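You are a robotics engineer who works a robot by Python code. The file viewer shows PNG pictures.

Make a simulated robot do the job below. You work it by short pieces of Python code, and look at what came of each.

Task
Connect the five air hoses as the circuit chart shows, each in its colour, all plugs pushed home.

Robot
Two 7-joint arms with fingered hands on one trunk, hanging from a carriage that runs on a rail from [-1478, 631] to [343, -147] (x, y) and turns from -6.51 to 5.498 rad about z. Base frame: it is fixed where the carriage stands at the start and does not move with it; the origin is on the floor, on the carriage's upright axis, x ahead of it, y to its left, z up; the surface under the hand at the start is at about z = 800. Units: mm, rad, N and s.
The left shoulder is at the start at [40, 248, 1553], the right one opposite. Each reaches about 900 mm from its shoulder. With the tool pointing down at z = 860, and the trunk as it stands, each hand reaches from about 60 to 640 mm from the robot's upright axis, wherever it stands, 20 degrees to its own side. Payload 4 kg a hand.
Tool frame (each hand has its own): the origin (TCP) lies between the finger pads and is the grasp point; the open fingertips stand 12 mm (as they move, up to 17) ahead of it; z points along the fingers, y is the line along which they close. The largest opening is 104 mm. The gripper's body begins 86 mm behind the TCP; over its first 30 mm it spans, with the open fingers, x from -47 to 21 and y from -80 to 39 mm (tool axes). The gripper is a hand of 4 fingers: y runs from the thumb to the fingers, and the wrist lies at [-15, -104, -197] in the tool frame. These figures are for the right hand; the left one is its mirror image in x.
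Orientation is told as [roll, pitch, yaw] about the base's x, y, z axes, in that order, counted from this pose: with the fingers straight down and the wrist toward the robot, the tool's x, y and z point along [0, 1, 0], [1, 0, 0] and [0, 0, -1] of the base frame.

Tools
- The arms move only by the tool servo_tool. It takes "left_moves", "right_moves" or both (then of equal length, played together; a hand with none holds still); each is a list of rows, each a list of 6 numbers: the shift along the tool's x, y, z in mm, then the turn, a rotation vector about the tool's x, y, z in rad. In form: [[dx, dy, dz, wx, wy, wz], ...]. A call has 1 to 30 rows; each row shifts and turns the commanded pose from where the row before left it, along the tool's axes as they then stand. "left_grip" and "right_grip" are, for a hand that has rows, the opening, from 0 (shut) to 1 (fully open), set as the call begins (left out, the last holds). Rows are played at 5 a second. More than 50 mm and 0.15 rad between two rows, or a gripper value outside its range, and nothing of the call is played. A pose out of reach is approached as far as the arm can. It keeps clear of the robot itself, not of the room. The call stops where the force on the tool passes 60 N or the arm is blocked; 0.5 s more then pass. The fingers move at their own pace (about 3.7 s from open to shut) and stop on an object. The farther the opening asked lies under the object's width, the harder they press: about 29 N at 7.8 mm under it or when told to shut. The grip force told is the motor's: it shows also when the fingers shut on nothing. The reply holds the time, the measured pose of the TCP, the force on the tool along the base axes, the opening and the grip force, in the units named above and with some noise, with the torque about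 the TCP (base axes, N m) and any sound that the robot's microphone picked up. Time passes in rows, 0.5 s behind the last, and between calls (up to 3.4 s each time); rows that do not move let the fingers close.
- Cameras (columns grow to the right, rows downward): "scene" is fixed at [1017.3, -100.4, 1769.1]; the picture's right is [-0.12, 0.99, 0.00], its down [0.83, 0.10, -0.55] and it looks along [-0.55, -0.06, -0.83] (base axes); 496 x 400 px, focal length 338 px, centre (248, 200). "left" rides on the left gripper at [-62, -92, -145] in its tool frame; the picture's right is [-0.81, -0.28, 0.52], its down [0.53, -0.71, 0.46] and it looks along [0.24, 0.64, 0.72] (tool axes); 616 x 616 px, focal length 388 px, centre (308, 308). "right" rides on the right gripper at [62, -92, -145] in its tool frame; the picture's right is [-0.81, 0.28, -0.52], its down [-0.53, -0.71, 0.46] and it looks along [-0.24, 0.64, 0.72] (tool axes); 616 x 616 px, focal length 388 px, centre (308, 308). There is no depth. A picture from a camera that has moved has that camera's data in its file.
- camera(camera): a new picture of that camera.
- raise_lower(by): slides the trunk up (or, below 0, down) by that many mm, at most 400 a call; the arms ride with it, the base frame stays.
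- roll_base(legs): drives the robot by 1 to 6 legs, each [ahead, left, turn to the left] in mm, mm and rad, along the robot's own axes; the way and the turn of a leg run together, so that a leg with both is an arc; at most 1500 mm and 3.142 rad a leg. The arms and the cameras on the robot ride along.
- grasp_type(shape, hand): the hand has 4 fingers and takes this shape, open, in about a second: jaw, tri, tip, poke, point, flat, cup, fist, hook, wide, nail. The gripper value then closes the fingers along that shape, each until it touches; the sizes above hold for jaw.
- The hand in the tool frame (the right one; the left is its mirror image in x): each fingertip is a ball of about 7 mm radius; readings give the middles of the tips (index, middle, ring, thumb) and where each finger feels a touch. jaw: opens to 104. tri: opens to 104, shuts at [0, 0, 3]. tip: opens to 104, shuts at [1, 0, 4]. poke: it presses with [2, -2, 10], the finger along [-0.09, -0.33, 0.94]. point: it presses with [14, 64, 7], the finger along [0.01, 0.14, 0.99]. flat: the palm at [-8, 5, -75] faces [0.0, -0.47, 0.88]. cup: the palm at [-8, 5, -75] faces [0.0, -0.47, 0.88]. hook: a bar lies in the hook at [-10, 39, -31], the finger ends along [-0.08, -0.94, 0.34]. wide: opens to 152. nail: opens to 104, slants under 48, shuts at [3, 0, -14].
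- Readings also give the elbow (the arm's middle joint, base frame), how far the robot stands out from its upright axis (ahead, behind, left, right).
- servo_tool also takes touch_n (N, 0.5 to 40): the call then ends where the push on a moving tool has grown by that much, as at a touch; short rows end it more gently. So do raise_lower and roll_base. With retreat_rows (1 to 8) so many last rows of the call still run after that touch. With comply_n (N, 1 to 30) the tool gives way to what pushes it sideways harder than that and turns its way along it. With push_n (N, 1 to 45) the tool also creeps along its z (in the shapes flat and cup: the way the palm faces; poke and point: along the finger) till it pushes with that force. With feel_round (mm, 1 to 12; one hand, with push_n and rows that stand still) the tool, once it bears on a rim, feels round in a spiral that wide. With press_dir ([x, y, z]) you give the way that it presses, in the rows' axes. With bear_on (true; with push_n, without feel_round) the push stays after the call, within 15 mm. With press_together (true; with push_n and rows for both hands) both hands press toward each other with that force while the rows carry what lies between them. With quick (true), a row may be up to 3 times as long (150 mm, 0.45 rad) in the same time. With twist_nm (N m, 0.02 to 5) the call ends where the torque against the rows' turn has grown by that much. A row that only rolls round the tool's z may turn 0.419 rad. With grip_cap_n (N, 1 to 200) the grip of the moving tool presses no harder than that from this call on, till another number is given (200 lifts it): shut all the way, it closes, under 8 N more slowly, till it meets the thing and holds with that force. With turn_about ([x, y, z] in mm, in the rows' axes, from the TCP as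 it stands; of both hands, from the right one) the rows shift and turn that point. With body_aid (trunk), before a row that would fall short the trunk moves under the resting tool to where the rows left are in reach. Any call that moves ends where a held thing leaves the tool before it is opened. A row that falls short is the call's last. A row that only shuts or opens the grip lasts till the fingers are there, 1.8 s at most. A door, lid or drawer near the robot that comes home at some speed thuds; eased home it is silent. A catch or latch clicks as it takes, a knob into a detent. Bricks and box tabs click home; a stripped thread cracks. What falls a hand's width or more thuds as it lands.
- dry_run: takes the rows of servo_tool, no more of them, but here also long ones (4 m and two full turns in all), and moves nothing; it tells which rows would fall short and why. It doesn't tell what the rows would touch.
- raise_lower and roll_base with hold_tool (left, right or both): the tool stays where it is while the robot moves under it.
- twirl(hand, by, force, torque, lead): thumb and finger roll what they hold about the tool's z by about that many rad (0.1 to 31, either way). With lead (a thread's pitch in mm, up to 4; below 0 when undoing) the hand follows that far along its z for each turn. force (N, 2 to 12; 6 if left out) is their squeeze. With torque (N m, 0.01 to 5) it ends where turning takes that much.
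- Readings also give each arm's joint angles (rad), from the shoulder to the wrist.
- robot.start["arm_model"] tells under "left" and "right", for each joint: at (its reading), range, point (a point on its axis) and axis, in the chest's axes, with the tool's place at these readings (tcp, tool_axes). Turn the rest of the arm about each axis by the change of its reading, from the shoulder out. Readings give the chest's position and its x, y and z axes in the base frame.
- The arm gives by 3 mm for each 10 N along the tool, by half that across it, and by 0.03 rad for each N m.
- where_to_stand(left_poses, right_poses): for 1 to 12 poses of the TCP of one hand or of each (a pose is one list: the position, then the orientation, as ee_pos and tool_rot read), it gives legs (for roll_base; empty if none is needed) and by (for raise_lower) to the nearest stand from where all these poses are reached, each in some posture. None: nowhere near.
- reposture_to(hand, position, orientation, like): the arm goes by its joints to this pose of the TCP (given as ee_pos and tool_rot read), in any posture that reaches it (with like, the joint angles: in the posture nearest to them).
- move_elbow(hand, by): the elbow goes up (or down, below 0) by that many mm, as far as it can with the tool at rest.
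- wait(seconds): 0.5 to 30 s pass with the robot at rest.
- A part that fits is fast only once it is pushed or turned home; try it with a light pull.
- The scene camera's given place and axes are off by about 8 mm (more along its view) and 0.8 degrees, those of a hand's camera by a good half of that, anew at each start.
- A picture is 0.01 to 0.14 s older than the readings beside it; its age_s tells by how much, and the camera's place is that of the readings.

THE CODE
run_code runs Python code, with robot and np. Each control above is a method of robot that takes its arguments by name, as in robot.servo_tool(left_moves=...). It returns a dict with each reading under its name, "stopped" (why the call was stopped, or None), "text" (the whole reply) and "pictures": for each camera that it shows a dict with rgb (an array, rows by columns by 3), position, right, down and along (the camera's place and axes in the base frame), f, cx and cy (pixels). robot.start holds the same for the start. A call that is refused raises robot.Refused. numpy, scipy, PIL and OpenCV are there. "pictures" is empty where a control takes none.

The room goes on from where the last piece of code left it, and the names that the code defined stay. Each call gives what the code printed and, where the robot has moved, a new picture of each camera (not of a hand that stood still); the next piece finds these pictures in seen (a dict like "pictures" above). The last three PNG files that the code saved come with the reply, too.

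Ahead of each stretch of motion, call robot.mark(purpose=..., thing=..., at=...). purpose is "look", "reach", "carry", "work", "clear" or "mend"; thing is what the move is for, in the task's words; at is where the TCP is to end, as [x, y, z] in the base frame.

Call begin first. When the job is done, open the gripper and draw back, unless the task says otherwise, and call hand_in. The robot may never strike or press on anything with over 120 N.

Request:
begin()

```text
The code runs in /workdir/runs/start0.
t: 0.0
left_ee_pos: [547.6, -10.6, 1179.4]
left_tool_rot: [0.0, 0.001, 0.0]
left_contact_force: [-0.1, -0.7, 0.0]
left_wrist_torque: [-0.02, -0.04, -0.03]
left_opening: 103.5
left_grasp_force: 0.0
left_shape: jaw
left_fingertips: [[-6.1, 58.4, 3.1], [11.3, 59.7, 3.7], [27.8, 60.1, -0.1], [-0.2, -58.8, 2.3]]
left_joint angles: [0.641, 0.209, -0.969, 1.665, 0.113, -1.491, 0.97]
left_elbow: [248.5, 290.8, 1304.5]
right_ee_pos: [334.6, -404.6, 1151.7]
right_tool_rot: [0.002, 0.001, -0.001]
right_contact_force: [0.2, -0.7, -1.0]
right_wrist_torque: [0.0, 0.01, 0.0]
right_opening: 103.8
right_grasp_force: 0.1
right_shape: jaw
right_fingertips: [[5.7, 57.8, 3.2], [-10.4, 59.3, 3.8], [-27.4, 58.7, -0.5], [0.1, -58.4, 1.3]]
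right_joint angles: [-0.672, 0.41, 0.473, 2.323, 0.632, -1.117, -0.037]
right_elbow: [-120.5, -392.9, 1310.0]
trunk travel left (down, up): [-675.0, 88.0]
robot x, y, heading: [-2.9, 1.5, 0.004]
stands out: [622.0, 188.0, 363.0, 475.0]
chest position: [-0.8, 0.2, 1552.6]
chest axes: [[1.0, 0.0, 0.0], [0.0, 1.0, 0.0], [0.0, 0.0, 1.0]]
at 0 s; pictures: scene, right, left
```

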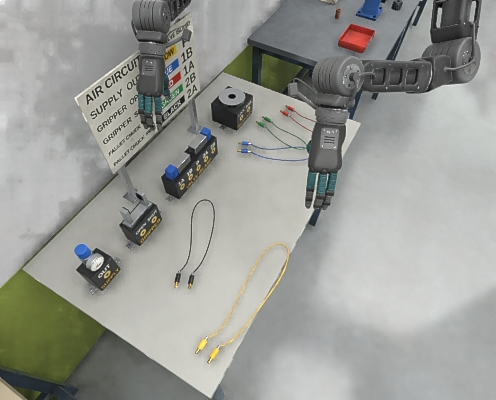

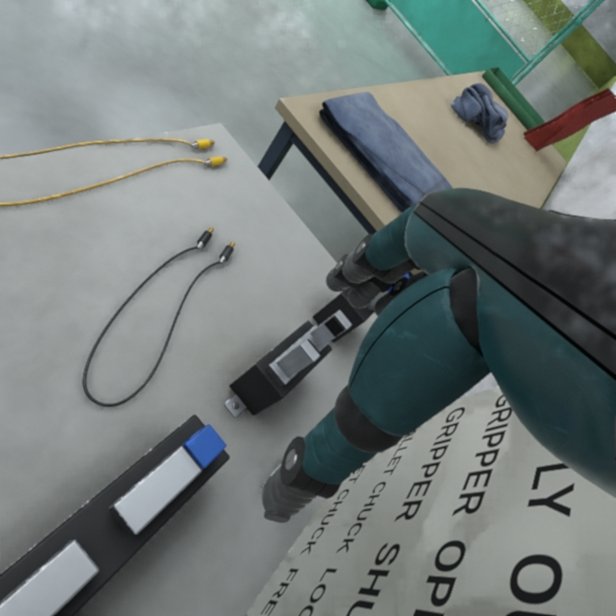

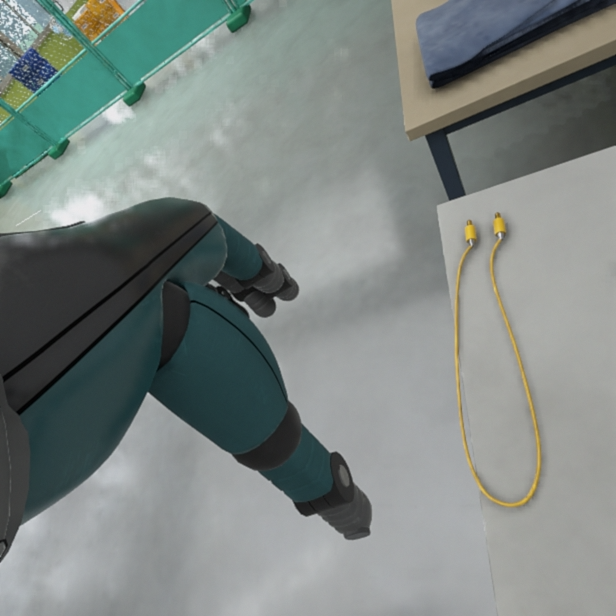

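```python
import numpy as np, cv2, json
from PIL import Image
s=robot.start
print(s.keys())
print(s['arm_model'])
for k,p in s['pictures'].items():
    print(k,{a:b for a,b in p.items() if a!='rgb'})
im=s['pictures']['scene']['rgb']
Image.fromarray(im).resize((1488,1200),Image.LANCZOS).save('scene.png')
Image.fromarray(im[10:190,60:260]).resize((1400,1260),Image.BICUBIC).save('chart.png')
print([m for m in dir(robot) if not m.startswith('_')])
```

```text
dict_keys(['stopped', 'text', 't', 'left_ee_pos', 'left_tool_rot', 'left_contact_force', 'left_wrist_torque', 'left_opening', 'left_grasp_force', 'left_shape', 'left_fingertips', 'left_joint angles', 'left_elbow', 'right_ee_pos', 'right_tool_rot', 'right_contact_force', 'right_wrist_torque', 'right_opening', 'right_grasp_force', 'right_shape', 'right_fingertips', 'right_joint angles', 'right_elbow', 'trunk travel left (down, up)', 'robot x, y, heading', 'stands out', 'chest position', 'chest axes', 'pictures', 'arm_model'])
{'left': {'at': [0.64019, 0.20944, -0.96848, 1.66592, 0.11397, -1.48981, 0.96988], 'range': [[-1.15192, 2.96706], [-0.40143, 2.56563], [-2.56563, 2.56563], [0.03491, 2.51327], [-2.86234, 2.86234], [-2.00713, 2.00713], [-3.00197, 3.00197]], 'point': [[40.0, 176.5, 0.0], [40.0, 248.3, 0.0], [96.9, 268.5, -76.3], [246.7, 291.0, -248.3], [322.3, 202.5, -240.9], [441.5, 6.0, -175.3], [474.6, 6.0, -219.2]], 'axis': [[0.0, -1.0, 0.0], [0.802, 0.0, 0.5973], [-0.5842, -0.208, 0.7845], [-0.5905, -0.5542, -0.5867], [-0.4988, 0.8221, -0.2745], [-0.6588, -0.5654, -0.4963], [-0.6017, 0.0, 0.7987]], 'slides': [False, False, False, False, False, False, False], 'tcp': [546.0, -9.0, -372.5], 'tool_axes': [[0.0, 1.0, 0.0], [1.0, 0.0, -0.0001], [-0.0001, 0.0, -1.0]]}, 'right': {'at': [-0.6716, 0.40963, 0.47333, 2.32251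, 0.63111, -1.11631, -0.03752], 'range': [[-1.15192, 2.96706], [-0.40143, 2.56563], [-2.56563, 2.56563], [0.03491, 2.51327], [-2.86234, 2.86234], [-2.00713, 2.00713], [-3.00197, 3.00197]], 'point': [[40.0, -176.5, 0.0], [40.0, -248.3, 0.0], [-15.6, -287.0, -69.9], [-120.3, -390.3, -245.7], [-5.7, -411.9, -249.1], [228.8, -419.9, -203.8], [261.9, -419.9, -247.7]], 'axis': [[0.0, -1.0, 0.0], [-0.7829, 0.0, 0.6222], [-0.5707, -0.3982, -0.7181], [-0.1364, -0.8164, 0.5611], [0.9813, -0.0336, 0.1897], [-0.0299, -0.9993, -0.0224], [0.6017, -0.0001, -0.7987]], 'slides': [False, False, False, False, False, False, False], 'tcp': [333.3, -404.9, -401.0], 'tool_axes': [[0.0, 1.0, -0.0001], [1.0, 0.0, -0.0001], [-0.0001, -0.0001, -1.0]]}}
scene {'position': array([1017.3, -100.4, 1769.1]), 'right': array([-0.1166,  0.9932,  0.    ]), 'down': array([ 0.829 ,  0.0973, -0.5506]), 'along': array([-0.5469, -0.0642, -0.8347]), 'f': 337.8, 'cx': 248.0, 'cy': 200.0, 'age_s': 0.099}
right {'position': array([ 242.6, -343.9, 1296.1]), 'right': array([ 0.2752, -0.8109,  0.5164]), 'down': array([-0.7132, -0.5324, -0.456 ]), 'along': array([ 0.6447, -0.2428, -0.7249]), 'f': 387.9, 'cx': 308.0, 'cy': 308.0, 'age_s': 0.082}
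left {'position': array([ 454.8,  -70.8, 1325.6]), 'right': array([-0.2753, -0.8098, -0.5181]), 'down': array([-0.7134,  0.5334, -0.4546]), 'along': array([ 0.6444,  0.2445, -0.7245]), 'f': 387.9, 'cx': 308.0, 'cy': 308.0, 'age_s': 0.091}
['Refused', 'start']
at 0 s; pictures: scene.png, chart.png
```

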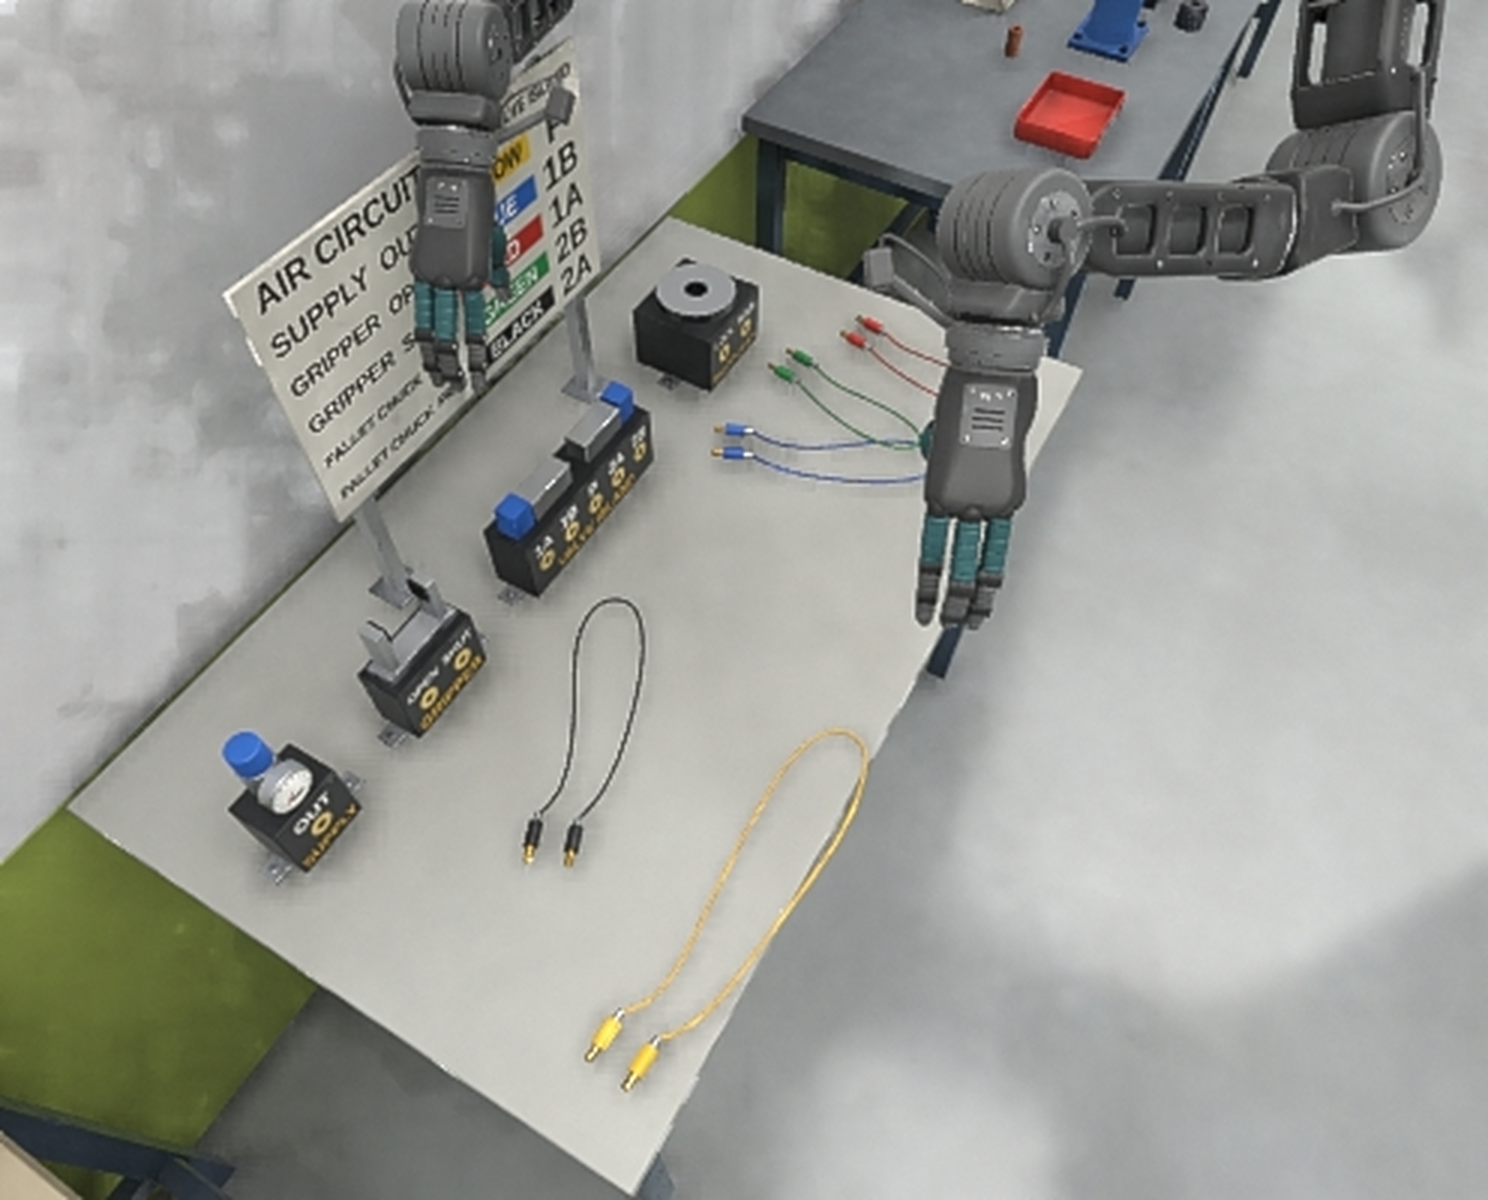

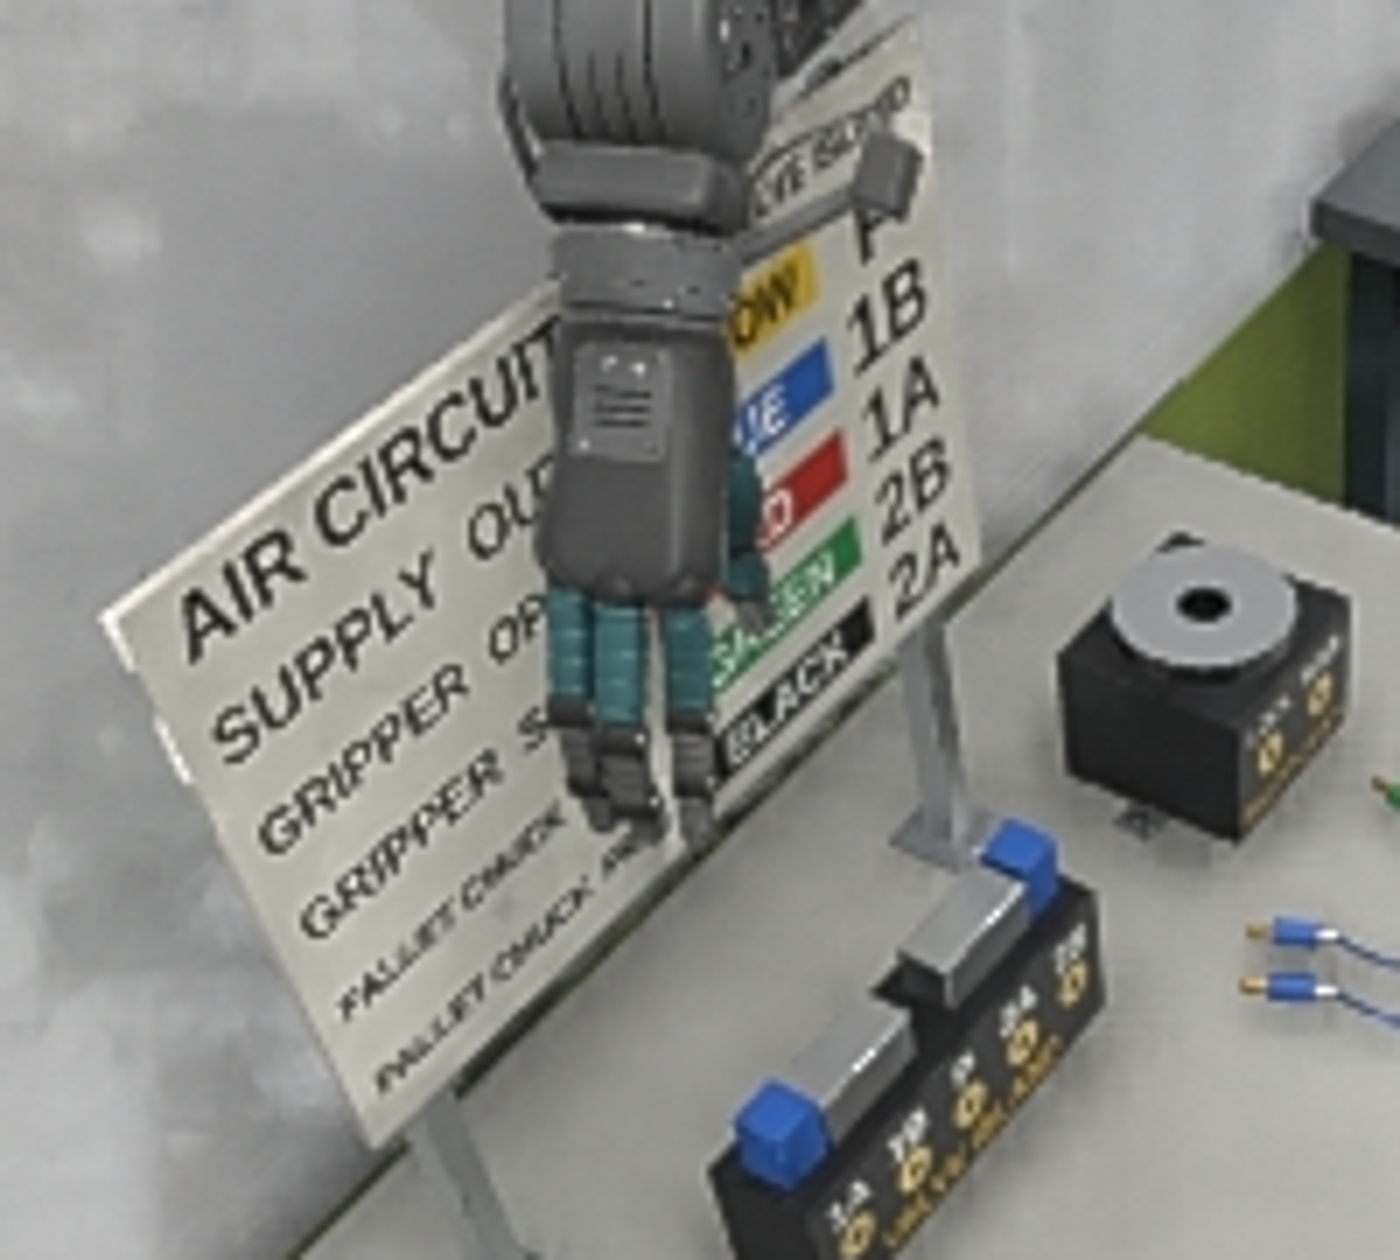

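```python
from scipy.spatial.transform import Rotation as Rot
np.set_printoptions(precision=2,suppress=True,linewidth=160)
def ray(p,u,v):
    d=np.array(p['along'])+np.array(p['right'])*(u-p['cx'])/p['f']+np.array(p['down'])*(v-p['cy'])/p['f']
    return np.array(p['position'],float),d/np.linalg.norm(d)
def onz(p,u,v,z):
    o,d=ray(p,u,v); return o+d*(z-o[2])/d[2]
def proj(p,X):
    X=np.asarray(X,float)-p['position']
    z=X@p['along']
    return np.stack([p['cx']+p['f']*(X@p['right'])/z,p['cy']+p['f']*(X@p['down'])/z],-1)
def tri(obs):
    A=np.zeros((3,3));b=np.zeros(3)
    for p,u,v in obs:
        o,d=ray(p,u,v);M=np.eye(3)-np.outer(d,d);A+=M;b+=M@o
    X=np.linalg.solve(A,b)
    return X,[proj(p,X)-[u,v] for p,u,v in obs]
def avg(cam,n=6):
    ps=[robot.camera(camera=cam) for i in range(n)]
    pp=[r['pictures'][cam] for r in ps]
    p=dict(pp[-1]); p['rgb']=np.mean([q['rgb'].astype(float) for q in pp],0).round().astype(np.uint8)
    for k in ['position','right','down','along']: p[k]=np.mean([q[k] for q in pp],0)
    return p,ps[-1]
S0,r=avg('scene'); print(r['text'])
R0,r=avg('right'); L0,r=avg('left'); print(r['text'])
def crop(p,x0,y0,x1,y1,k,name,pts=None):
    im=Image.fromarray(p['rgb'][y0:y1,x0:x1]).resize(((x1-x0)*k,(y1-y0)*k),Image.BICUBIC)
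    a=np.array(im)
    step=10 if (x1-x0)<=160 else 20 if (x1-x0)<=320 else 50
    for x in range((x0//step+1)*step,x1,step):
        cv2.line(a,((x-x0)*k,0),((x-x0)*k,8),(255,0,0),1);cv2.putText(a,str(x),((x-x0)*k-12,20),0,0.4,(255,0,0),1)
    for y in range((y0//step+1)*step,y1,step):
        cv2.line(a,(0,(y-y0)*k),(8,(y-y0)*k),(255,0,0),1);cv2.putText(a,str(y),(10,(y-y0)*k+4),0,0.4,(255,0,0),1)
    if pts is not None:
        for u,v in pts: cv2.drawMarker(a,(int((u-x0)*k),int((v-y0)*k)),(255,0,255),cv2.MARKER_CROSS,9,1)
    if name: Image.fromarray(a).save(name)
    return a
print('corners',[onz(S0,u/3,v/3,800) for u,v in [(67,805),(636,1195),(1081,371),(670,218)]])
print(tri([(S0,636/3,1195/3),(R0,220,123),(L0,438,205)]))
print(tri([(S0,607/3,1032/3),(R0,217,161),(L0,499.5,226)]))
print(tri([(S0,645/3,1060/3),(R0,204,144.5),(L0,470.5,232)]))
print(tri([(S0,533/3,835/3),(R0,227,253)]))
crop(S0,150,110,230,210,12,'a.png');crop(S0,60,185,180,305,10,'b.png');crop(S0,200,75,330,175,10,'c.png')
```

```text
taken
taken
corners [array([ 708.66, -825.65,  800.  ]), array([ 977.35, -194.9 ,  800.  ]), array([-37.38, 232.64, 800.  ]), array([-297.51, -368.35,  800.  ])]
(array([ 974.74, -190.54,  792.48]), [array([ 2.16, -0.81]), array([-0.72,  3.55]), array([-1.05, -4.87])])
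(array([ 855.05, -236.36,  802.61]), [array([ 2.29, -0.39]), array([-1.64,  3.35]), array([ 0.28, -6.52])])
(array([ 874.06, -199.28,  802.49]), [array([ 2.12, -0.31]), array([-1.45,  2.84]), array([ 0.53, -5.52])])
(array([ 685.32, -346.04,  803.55]), [array([ 1.22, -0.04]), array([2.11, 0.7 ])])
at 0 s; pictures: a.png, b.png, c.png
```

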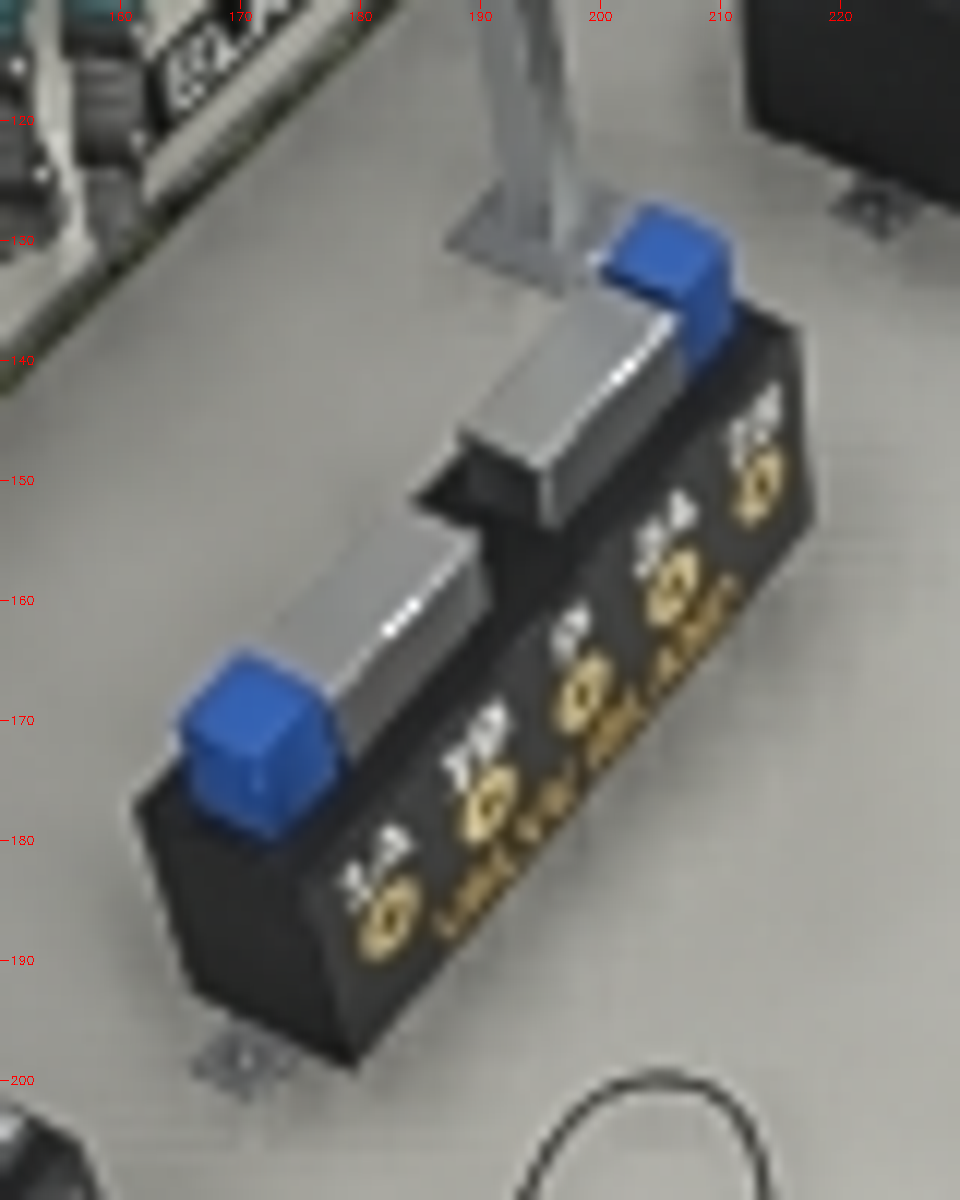

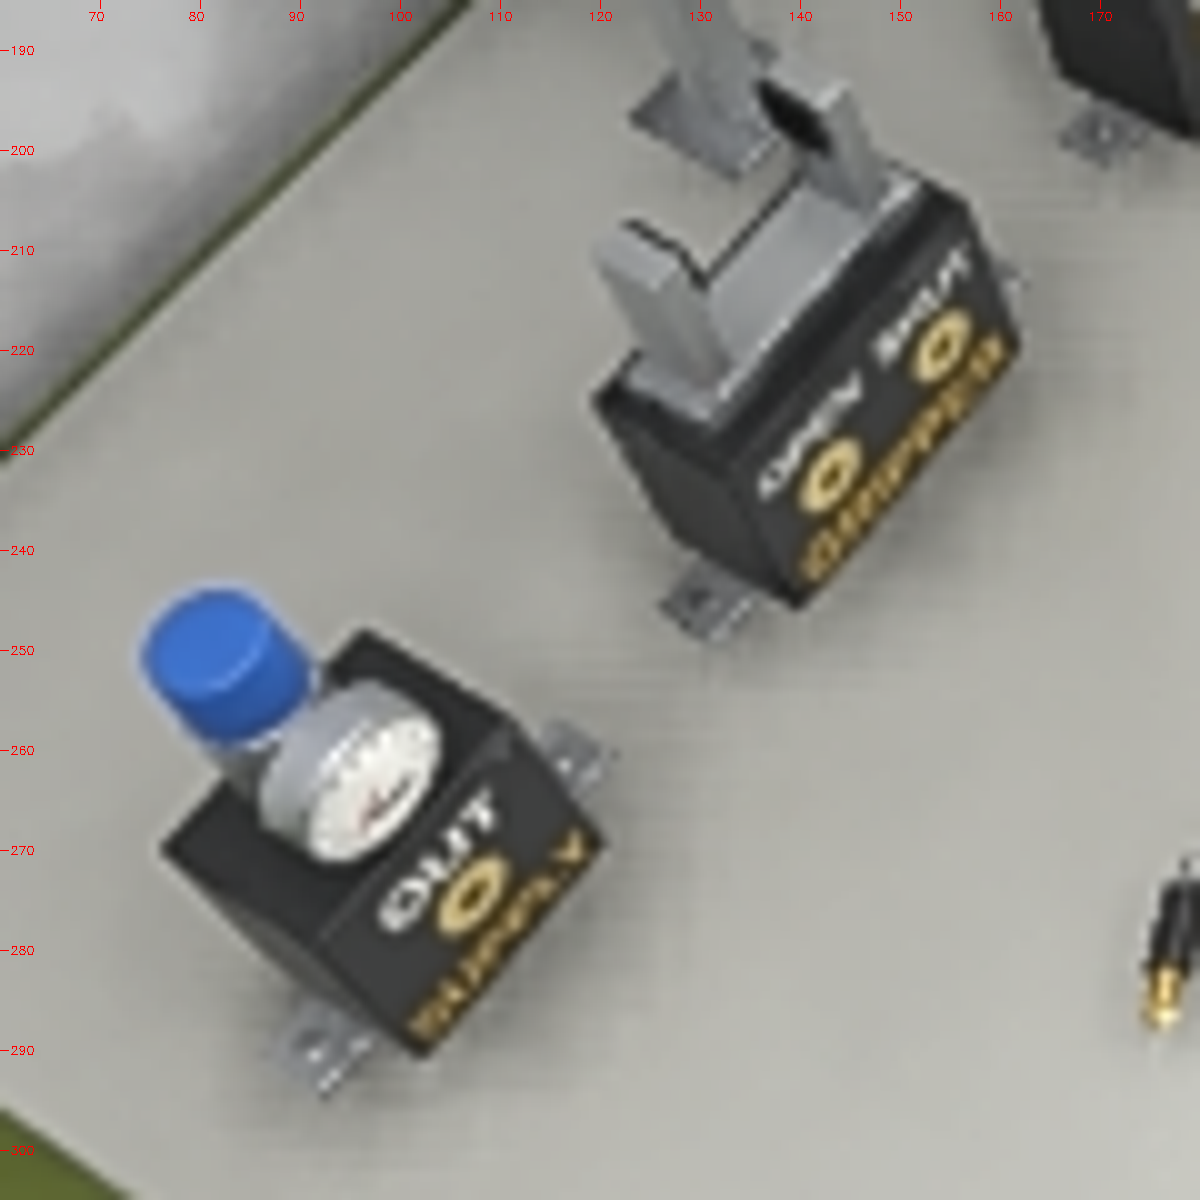

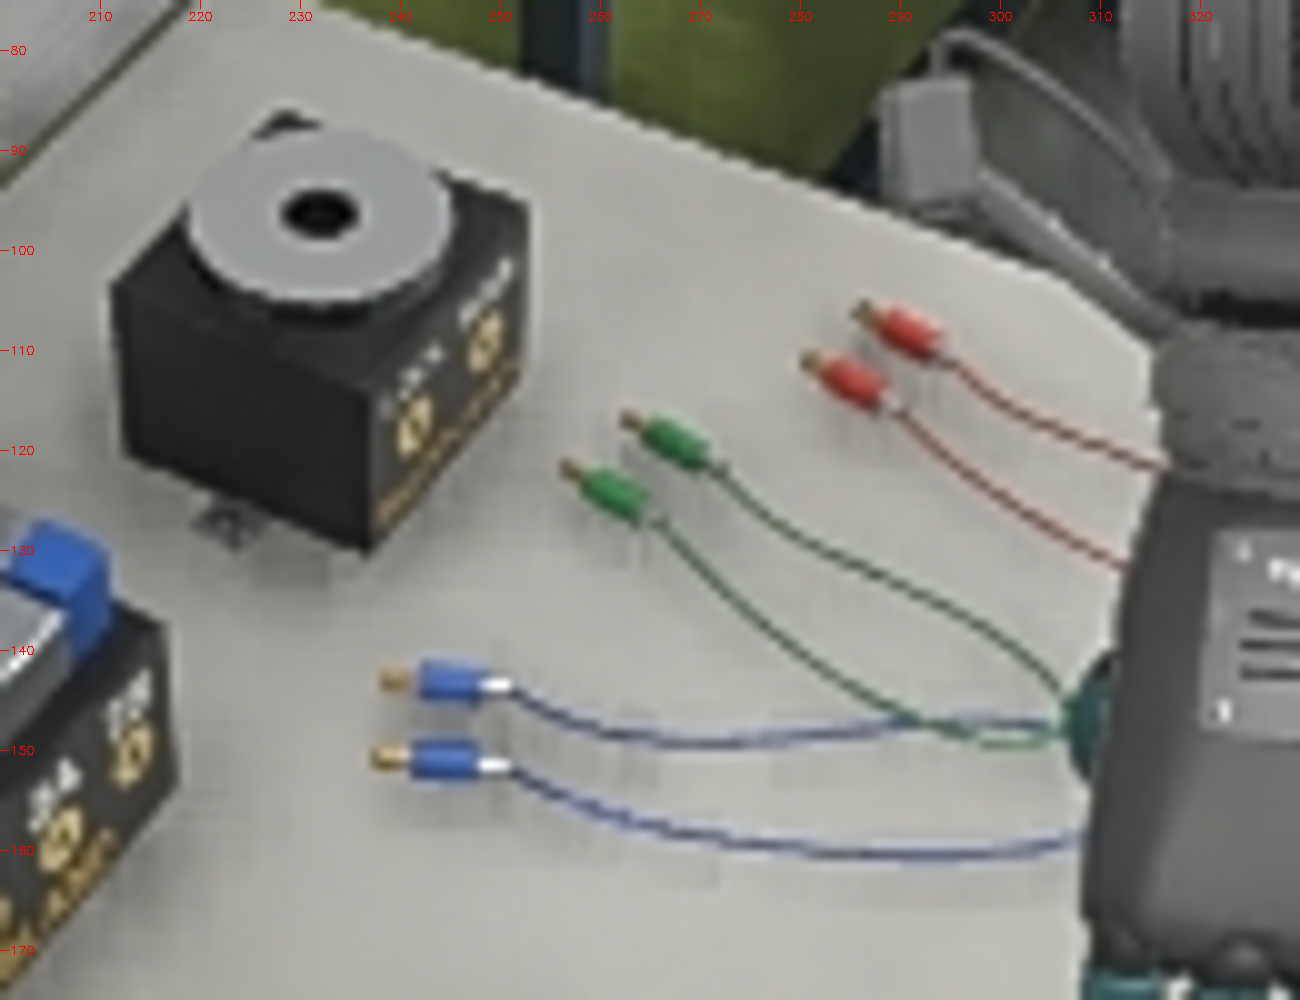

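```python
TH=-0.4037
U=np.array([np.cos(TH),np.sin(TH),0]);N=np.array([-np.sin(TH),np.cos(TH),0]);Z=np.array([0,0,1.])
B=np.stack([U,N,Z],1)   # table->base
def tb(u,n,z): return B@np.array([u,n,z],float)
def bt(X): return np.asarray(X)@B
def topview(p,z,u0,u1,n0,n1,k,name=None,grid=100):
    us=u0+(np.arange(int((u1-u0)*k))+.5)/k; ns=n1-(np.arange(int((n1-n0)*k))+.5)/k
    uu,nn=np.meshgrid(us,ns); X=np.stack([uu,nn,np.full_like(uu,z)],-1)@B.T
    q=proj(p,X)-0.5
    q[((X-p['position'])@p['along'])<1]=-100
    a=cv2.remap(p['rgb'],q[...,0].astype(np.float32),q[...,1].astype(np.float32),cv2.INTER_CUBIC)
    for u in range(int(np.ceil(u0/grid))*grid,int(u1),grid):
        x=int((u-u0)*k); cv2.putText(a,str(u),(x-10,12),0,0.4,(255,0,0),1)
        for n in range(int(np.ceil(n0/grid))*grid,int(n1),grid):
            y=int((n1-n)*k); cv2.drawMarker(a,(x,y),(255,0,0),cv2.MARKER_CROSS,5,1); cv2.putText(a,str(n),(0,y+4),0,0.4,(255,0,0),1)
    if name: Image.fromarray(a).save(name)
    return a
topview(S0,805,-200,1050,-550,300,1.2,'a.png')
topview(R0,805,200,1050,-550,300,1.2,'b.png')
for nm,(u,v) in dict(VI_l=(179.3,199.3),VI_r=(218,153),G_l=(139.8,246),G_r=(162,220),S_l=(102.5,291),S_r=(120.7,269.5),C_l=(236.7,130.5),C_r=(252.5,113)).items():
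    print(nm,bt(onz(S0,u,v,800)))
```

```text
VI_l [ 535.42 -217.25  800.  ]
VI_r [ 291.95 -215.14  800.  ]
G_l [ 740.81 -220.29  800.  ]
G_r [ 630.57 -218.06  800.  ]
S_l [ 907.53 -220.84  800.  ]
S_r [ 830.52 -219.59  800.  ]
C_l [ 155.45 -214.33  800.  ]
C_r [  36.7  -209.13  800.  ]
at 0 s; pictures: a.png, b.png
```

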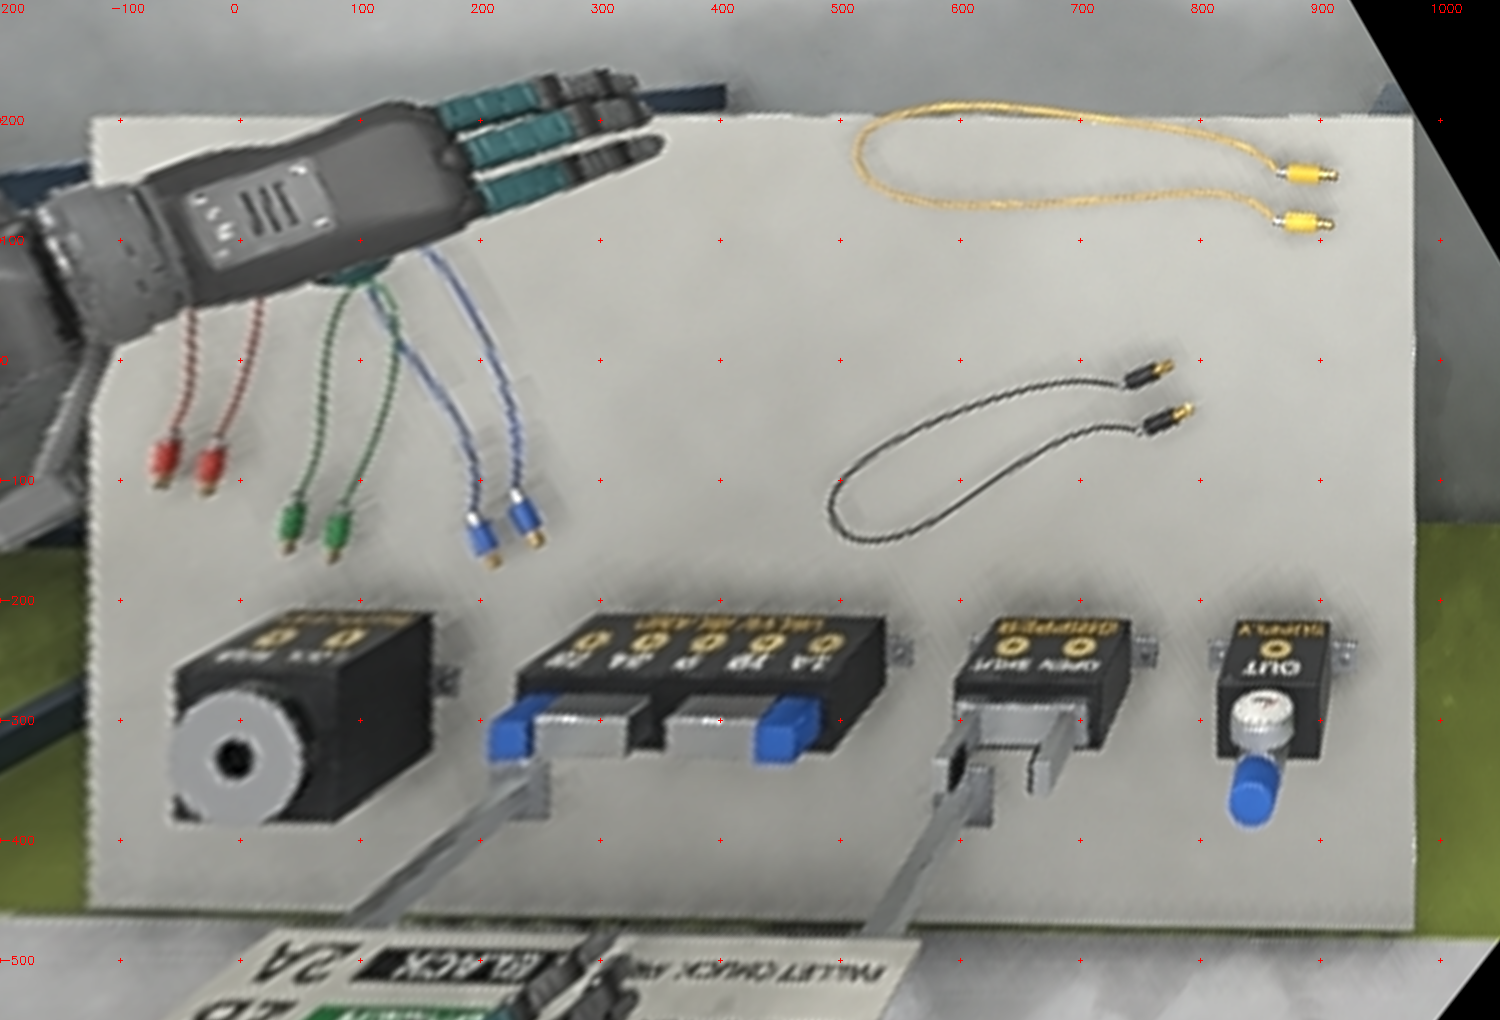

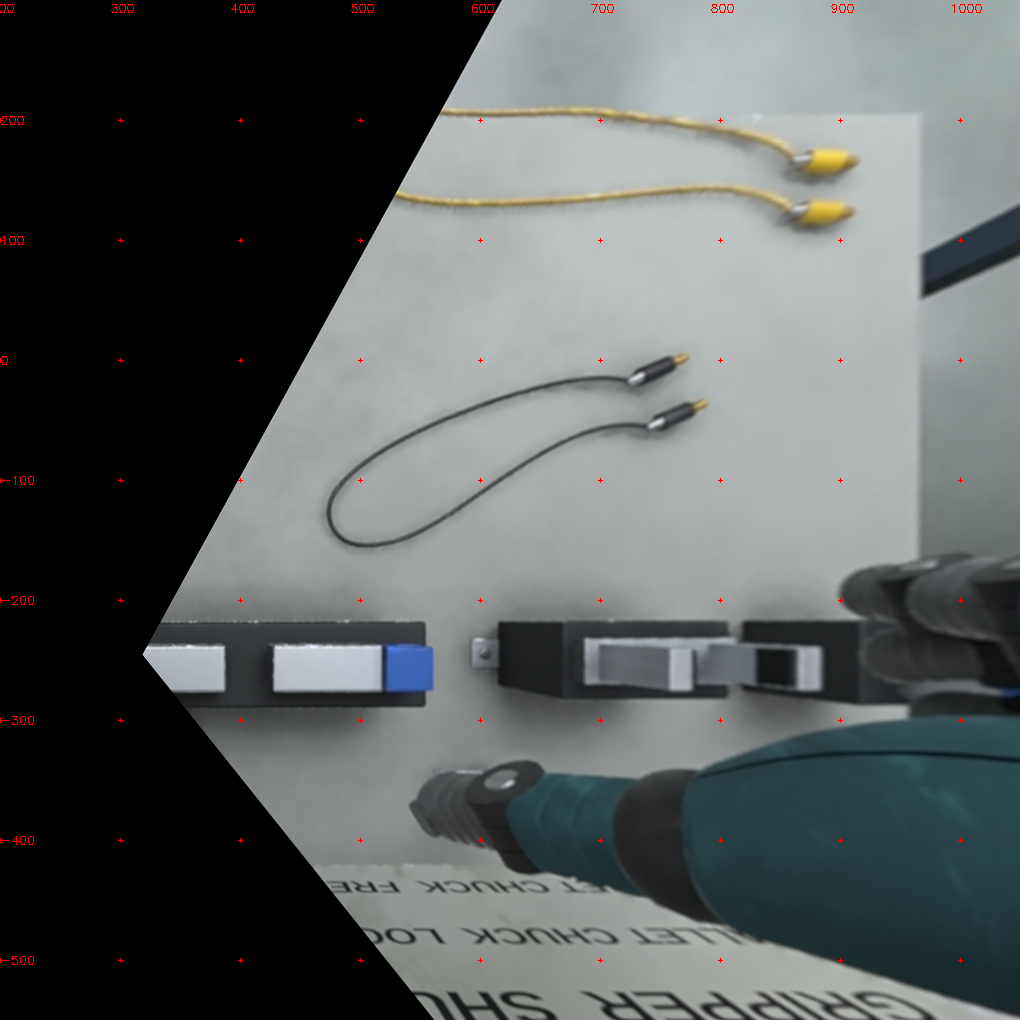

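```python
def onn(p,u,v,n):
    o,d=ray(p,u,v); return o+d*(n-o@N)/(d@N)
PX=dict(OUT=(107.3,274.6,-220.3),OPEN=(143,232.6,-219.7),SHUT=(154.1,219.5,-218.6),A1=(182.3,186.6,-217),B1=(190.7,177,-216.6),P=(198.5,167.7,-216.2),A2=(206,158.9,-215.8),B2=(213.2,150.3,-215.4),LOCK=(241.4,117.7,-213.7),FREE=(248.5,109.2,-213.3))
for k,(u,v,n) in PX.items(): print(k,bt(onn(S0,u,v,n)))
print('tops',[bt(onn(S0,u,v,n)) for u,v,n in [(110.7,257,-219.6),(91.7,279,-220.8),(132.5,231.7,-220.3),(156.5,205.3,-218),(174.5,184,-217.2),(216.8,137.5,-215),(237,114.3,-214),(253,95.5,-213)]])
print('gauge',bt(onn(S0,97.5,264,-228)),'knob',bt(onn(S0,80.7,249.3,-255)),'jaws',bt(onn(S0,127,214,-237)),bt(onn(S0,144,194,-237)),'blue',bt(onn(S0,171,174,-235)))
print('posts',bt(onz(S0,132,196,800)),bt(onz(S0,195.5,129,800)))
for uv in [(224/3,296/3),(340/3,520/3),(602/3,282/3),(573/3,38/3)]: print('chart',bt(onn(S0,*uv,-350)))
print(bt(s['right_ee_pos']),bt(s['left_ee_pos']),bt(s['right_elbow']))
def frontview(p,n,u0,u1,z0,z1,k,name=None,grid=20):
    us=u1-(np.arange(int((u1-u0)*k))+.5)/k; zs=z1-(np.arange(int((z1-z0)*k))+.5)/k
    uu,zz=np.meshgrid(us,zs); X=np.stack([uu,np.full_like(uu,n),zz],-1)@B.T
    q=proj(p,X)-0.5
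    q[((X-p['position'])@p['along'])<1]=-100
    a=cv2.remap(p['rgb'],q[...,0].astype(np.float32),q[...,1].astype(np.float32),cv2.INTER_CUBIC)
    if grid:
      for u in range(int(np.ceil(u0/grid))*grid,int(u1),grid):
        x=int((u1-u)*k); cv2.putText(a,str(u),(x-10,12),0,0.35,(255,0,0),1)
        for z in range(int(np.ceil(z0/grid))*grid,int(z1),grid):
            y=int((z1-z)*k); cv2.drawMarker(a,(x,y),(255,0,0),cv2.MARKER_CROSS,3,1); cv2.putText(a,str(z),(0,y+4),0,0.35,(255,0,0),1)
    if name: Image.fromarray(a).save(name)
    return a
a=np.vstack([frontview(S0,-217,460,940,780,900,3),frontview(S0,-215,0,480,780,900,3)]);Image.fromarray(a).save('a.png')
crop(L0,450,200,520,260,14,'b.png');crop(R0,185,215,250,275,14,'c.png')
```

```text
OUT [ 867.58 -220.3   840.89]
OPEN [ 709.91 -219.7   839.8 ]
SHUT [ 656.2  -218.6   841.18]
A1 [ 507.06 -217.    840.77]
B1 [ 458.82 -216.6   839.54]
P [ 411.82 -216.2   840.13]
A2 [ 365.07 -215.8   840.05]
B2 [ 318.38 -215.4   840.7 ]
LOCK [ 118.41 -213.7   837.94]
FREE [  62.86 -213.3   838.57]
tops [array([ 829.74, -219.6 ,  890.77]), array([ 903.51, -220.8 ,  889.14]), array([ 737.05, -220.3 ,  889.34]), array([ 628.19, -218.  ,  887.26]), array([ 535.85, -217.2 ,  889.75]), array([ 289.07, -215.  ,  880.66]), array([ 149.44, -214.  ,  879.89]), array([  27.65, -213.  ,  881.54])]
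gauge [ 865.54 -228.    905.07] knob [ 865.03 -255.    968.85] jaws [ 716.41 -237.    946.55] [ 640.01 -237.    950.28] blue [ 522.6  -235.    915.88]
posts [ 605.79 -367.55  800.  ] [ 230.09 -361.21  800.  ]
chart [ 632.34 -350.   1247.42]
chart [ 635.9  -350.    972.06]
chart [ 180.7  -350.    941.49]
chart [ 171.26 -350.   1234.21]
[ 466.64 -240.64 1151.7 ] [ 507.74  205.36 1179.4 ] [  43.53 -408.65 1310.  ]
at 0 s; pictures: a.png, b.png, c.png
```

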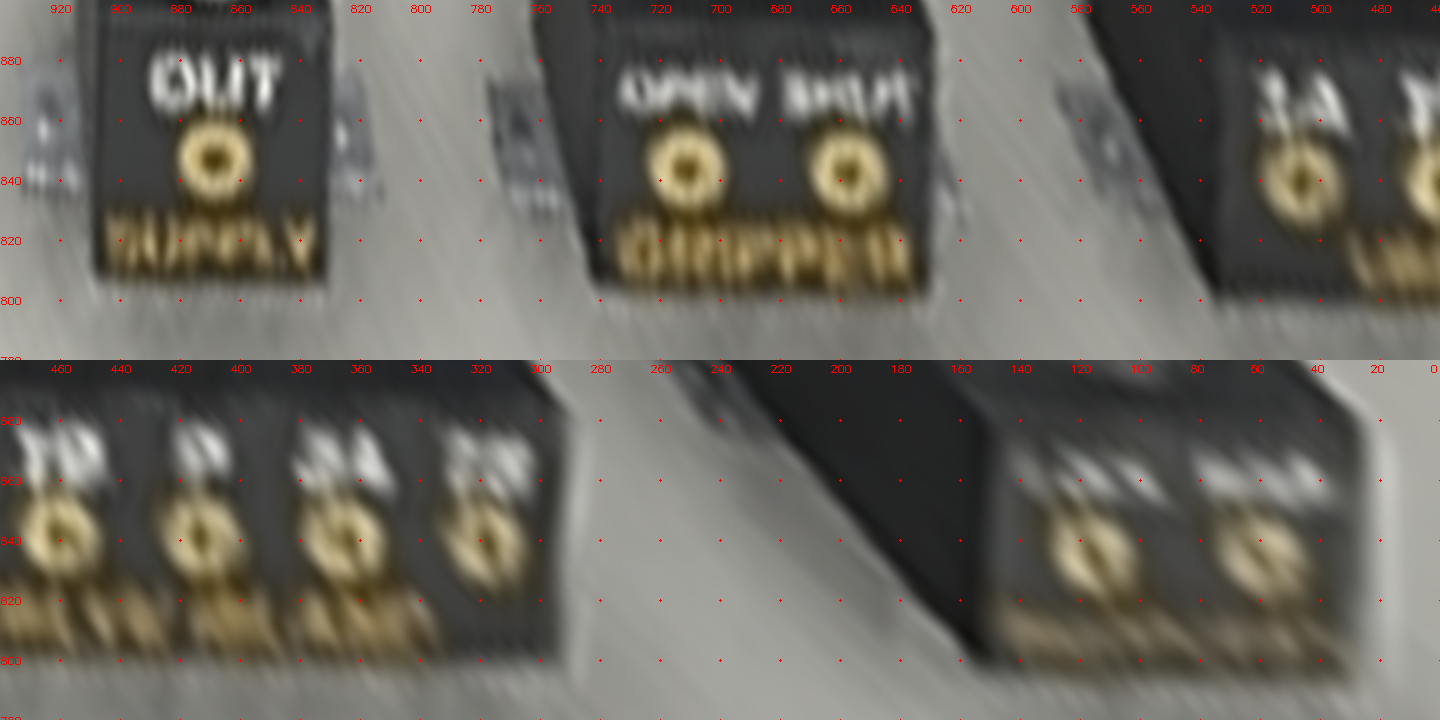

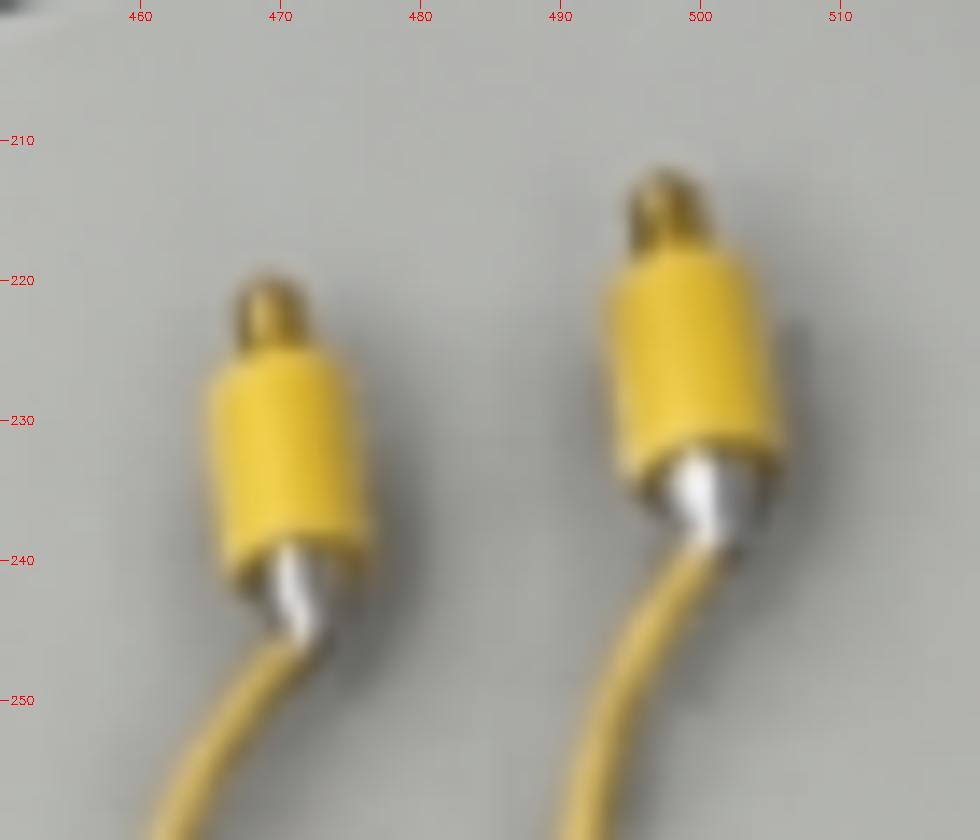

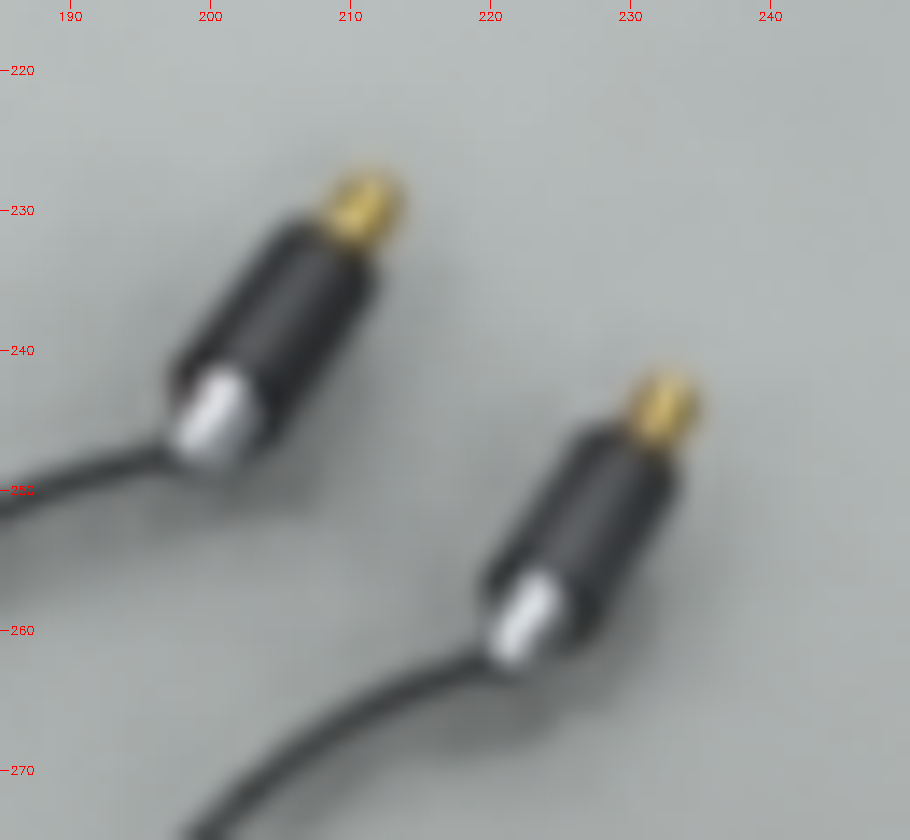

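```python
robot.mark(purpose='reach',thing='blue hose plug',at=[float(x) for x in tb(237,-130,812)])
r=robot.grasp_type(shape='tip',hand='left'); print(r['text'])
S1,rr=avg('scene'); print(rr.keys())
pp=[robot.camera(camera='left')['pictures']['left'] for i in range(6)]
print([p['position'] for p in pp]); print([p['along']*1000 for p in pp])
crop(S1,280,60,380,220,7,'a.png')
```

```text
t: 0.9
left_ee_pos: [547.5, -10.7, 1179.5]
left_tool_rot: [0.0, 0.001, 0.0]
left_contact_force: [0.1, 0.6, -0.6]
left_wrist_torque: [-0.02, -0.03, -0.01]
left_opening: 103.1
left_grasp_force: 0.1
left_shape: tip
left_fingertips: [[-1.2, 57.3, 3.0], [9.4, -4.0, -43.2], [24.9, -7.8, -51.2], [-0.2, -58.8, 2.3]]
left_joint angles: [0.641, 0.209, -0.969, 1.667, 0.113, -1.491, 0.97]
left_elbow: [248.5, 290.8, 1304.5]
right_ee_pos: [334.6, -404.6, 1151.7]
right_tool_rot: [0.002, 0.001, -0.001]
right_contact_force: [0.5, 0.7, -0.3]
right_wrist_torque: [0.03, 0.01, -0.03]
right_opening: 103.8
right_grasp_force: 0.2
right_shape: jaw
right_fingertips: [[5.7, 57.8, 3.2], [-10.4, 59.3, 3.8], [-27.4, 58.7, -0.5], [0.1, -58.4, 1.3]]
right_joint angles: [-0.672, 0.41, 0.473, 2.323, 0.632, -1.117, -0.037]
right_elbow: [-120.5, -392.9, 1310.0]
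trunk travel left (down, up): [-675.0, 88.0]
robot x, y, heading: [-2.9, 1.5, 0.004]
stands out: [613.0, 188.0, 363.0, 475.0]
chest position: [-0.8, 0.2, 1552.6]
chest axes: [[1.0, 0.0, 0.0], [0.0, 1.0, 0.0], [0.0, 0.0, 1.0]]
dict_keys(['stopped', 'text', 'taken', 'pictures'])
[array([ 454.8,  -70.9, 1325.7]), array([ 454.8,  -70.9, 1325.7]), array([ 454.8,  -70.9, 1325.7]), array([ 454.8,  -70.9, 1325.7]), array([ 454.8,  -70.9, 1325.7]), array([ 454.8,  -70.9, 1325.7])]
[array([ 644.5,  244.4, -724.4]), array([ 644.5,  244.4, -724.4]), array([ 644.5,  244.4, -724.4]), array([ 644.5,  244.4, -724.4]), array([ 644.5,  244.4, -724.4]), array([ 644.5,  244.4, -724.4])]
at 1 s; pictures: scene, a.png
```

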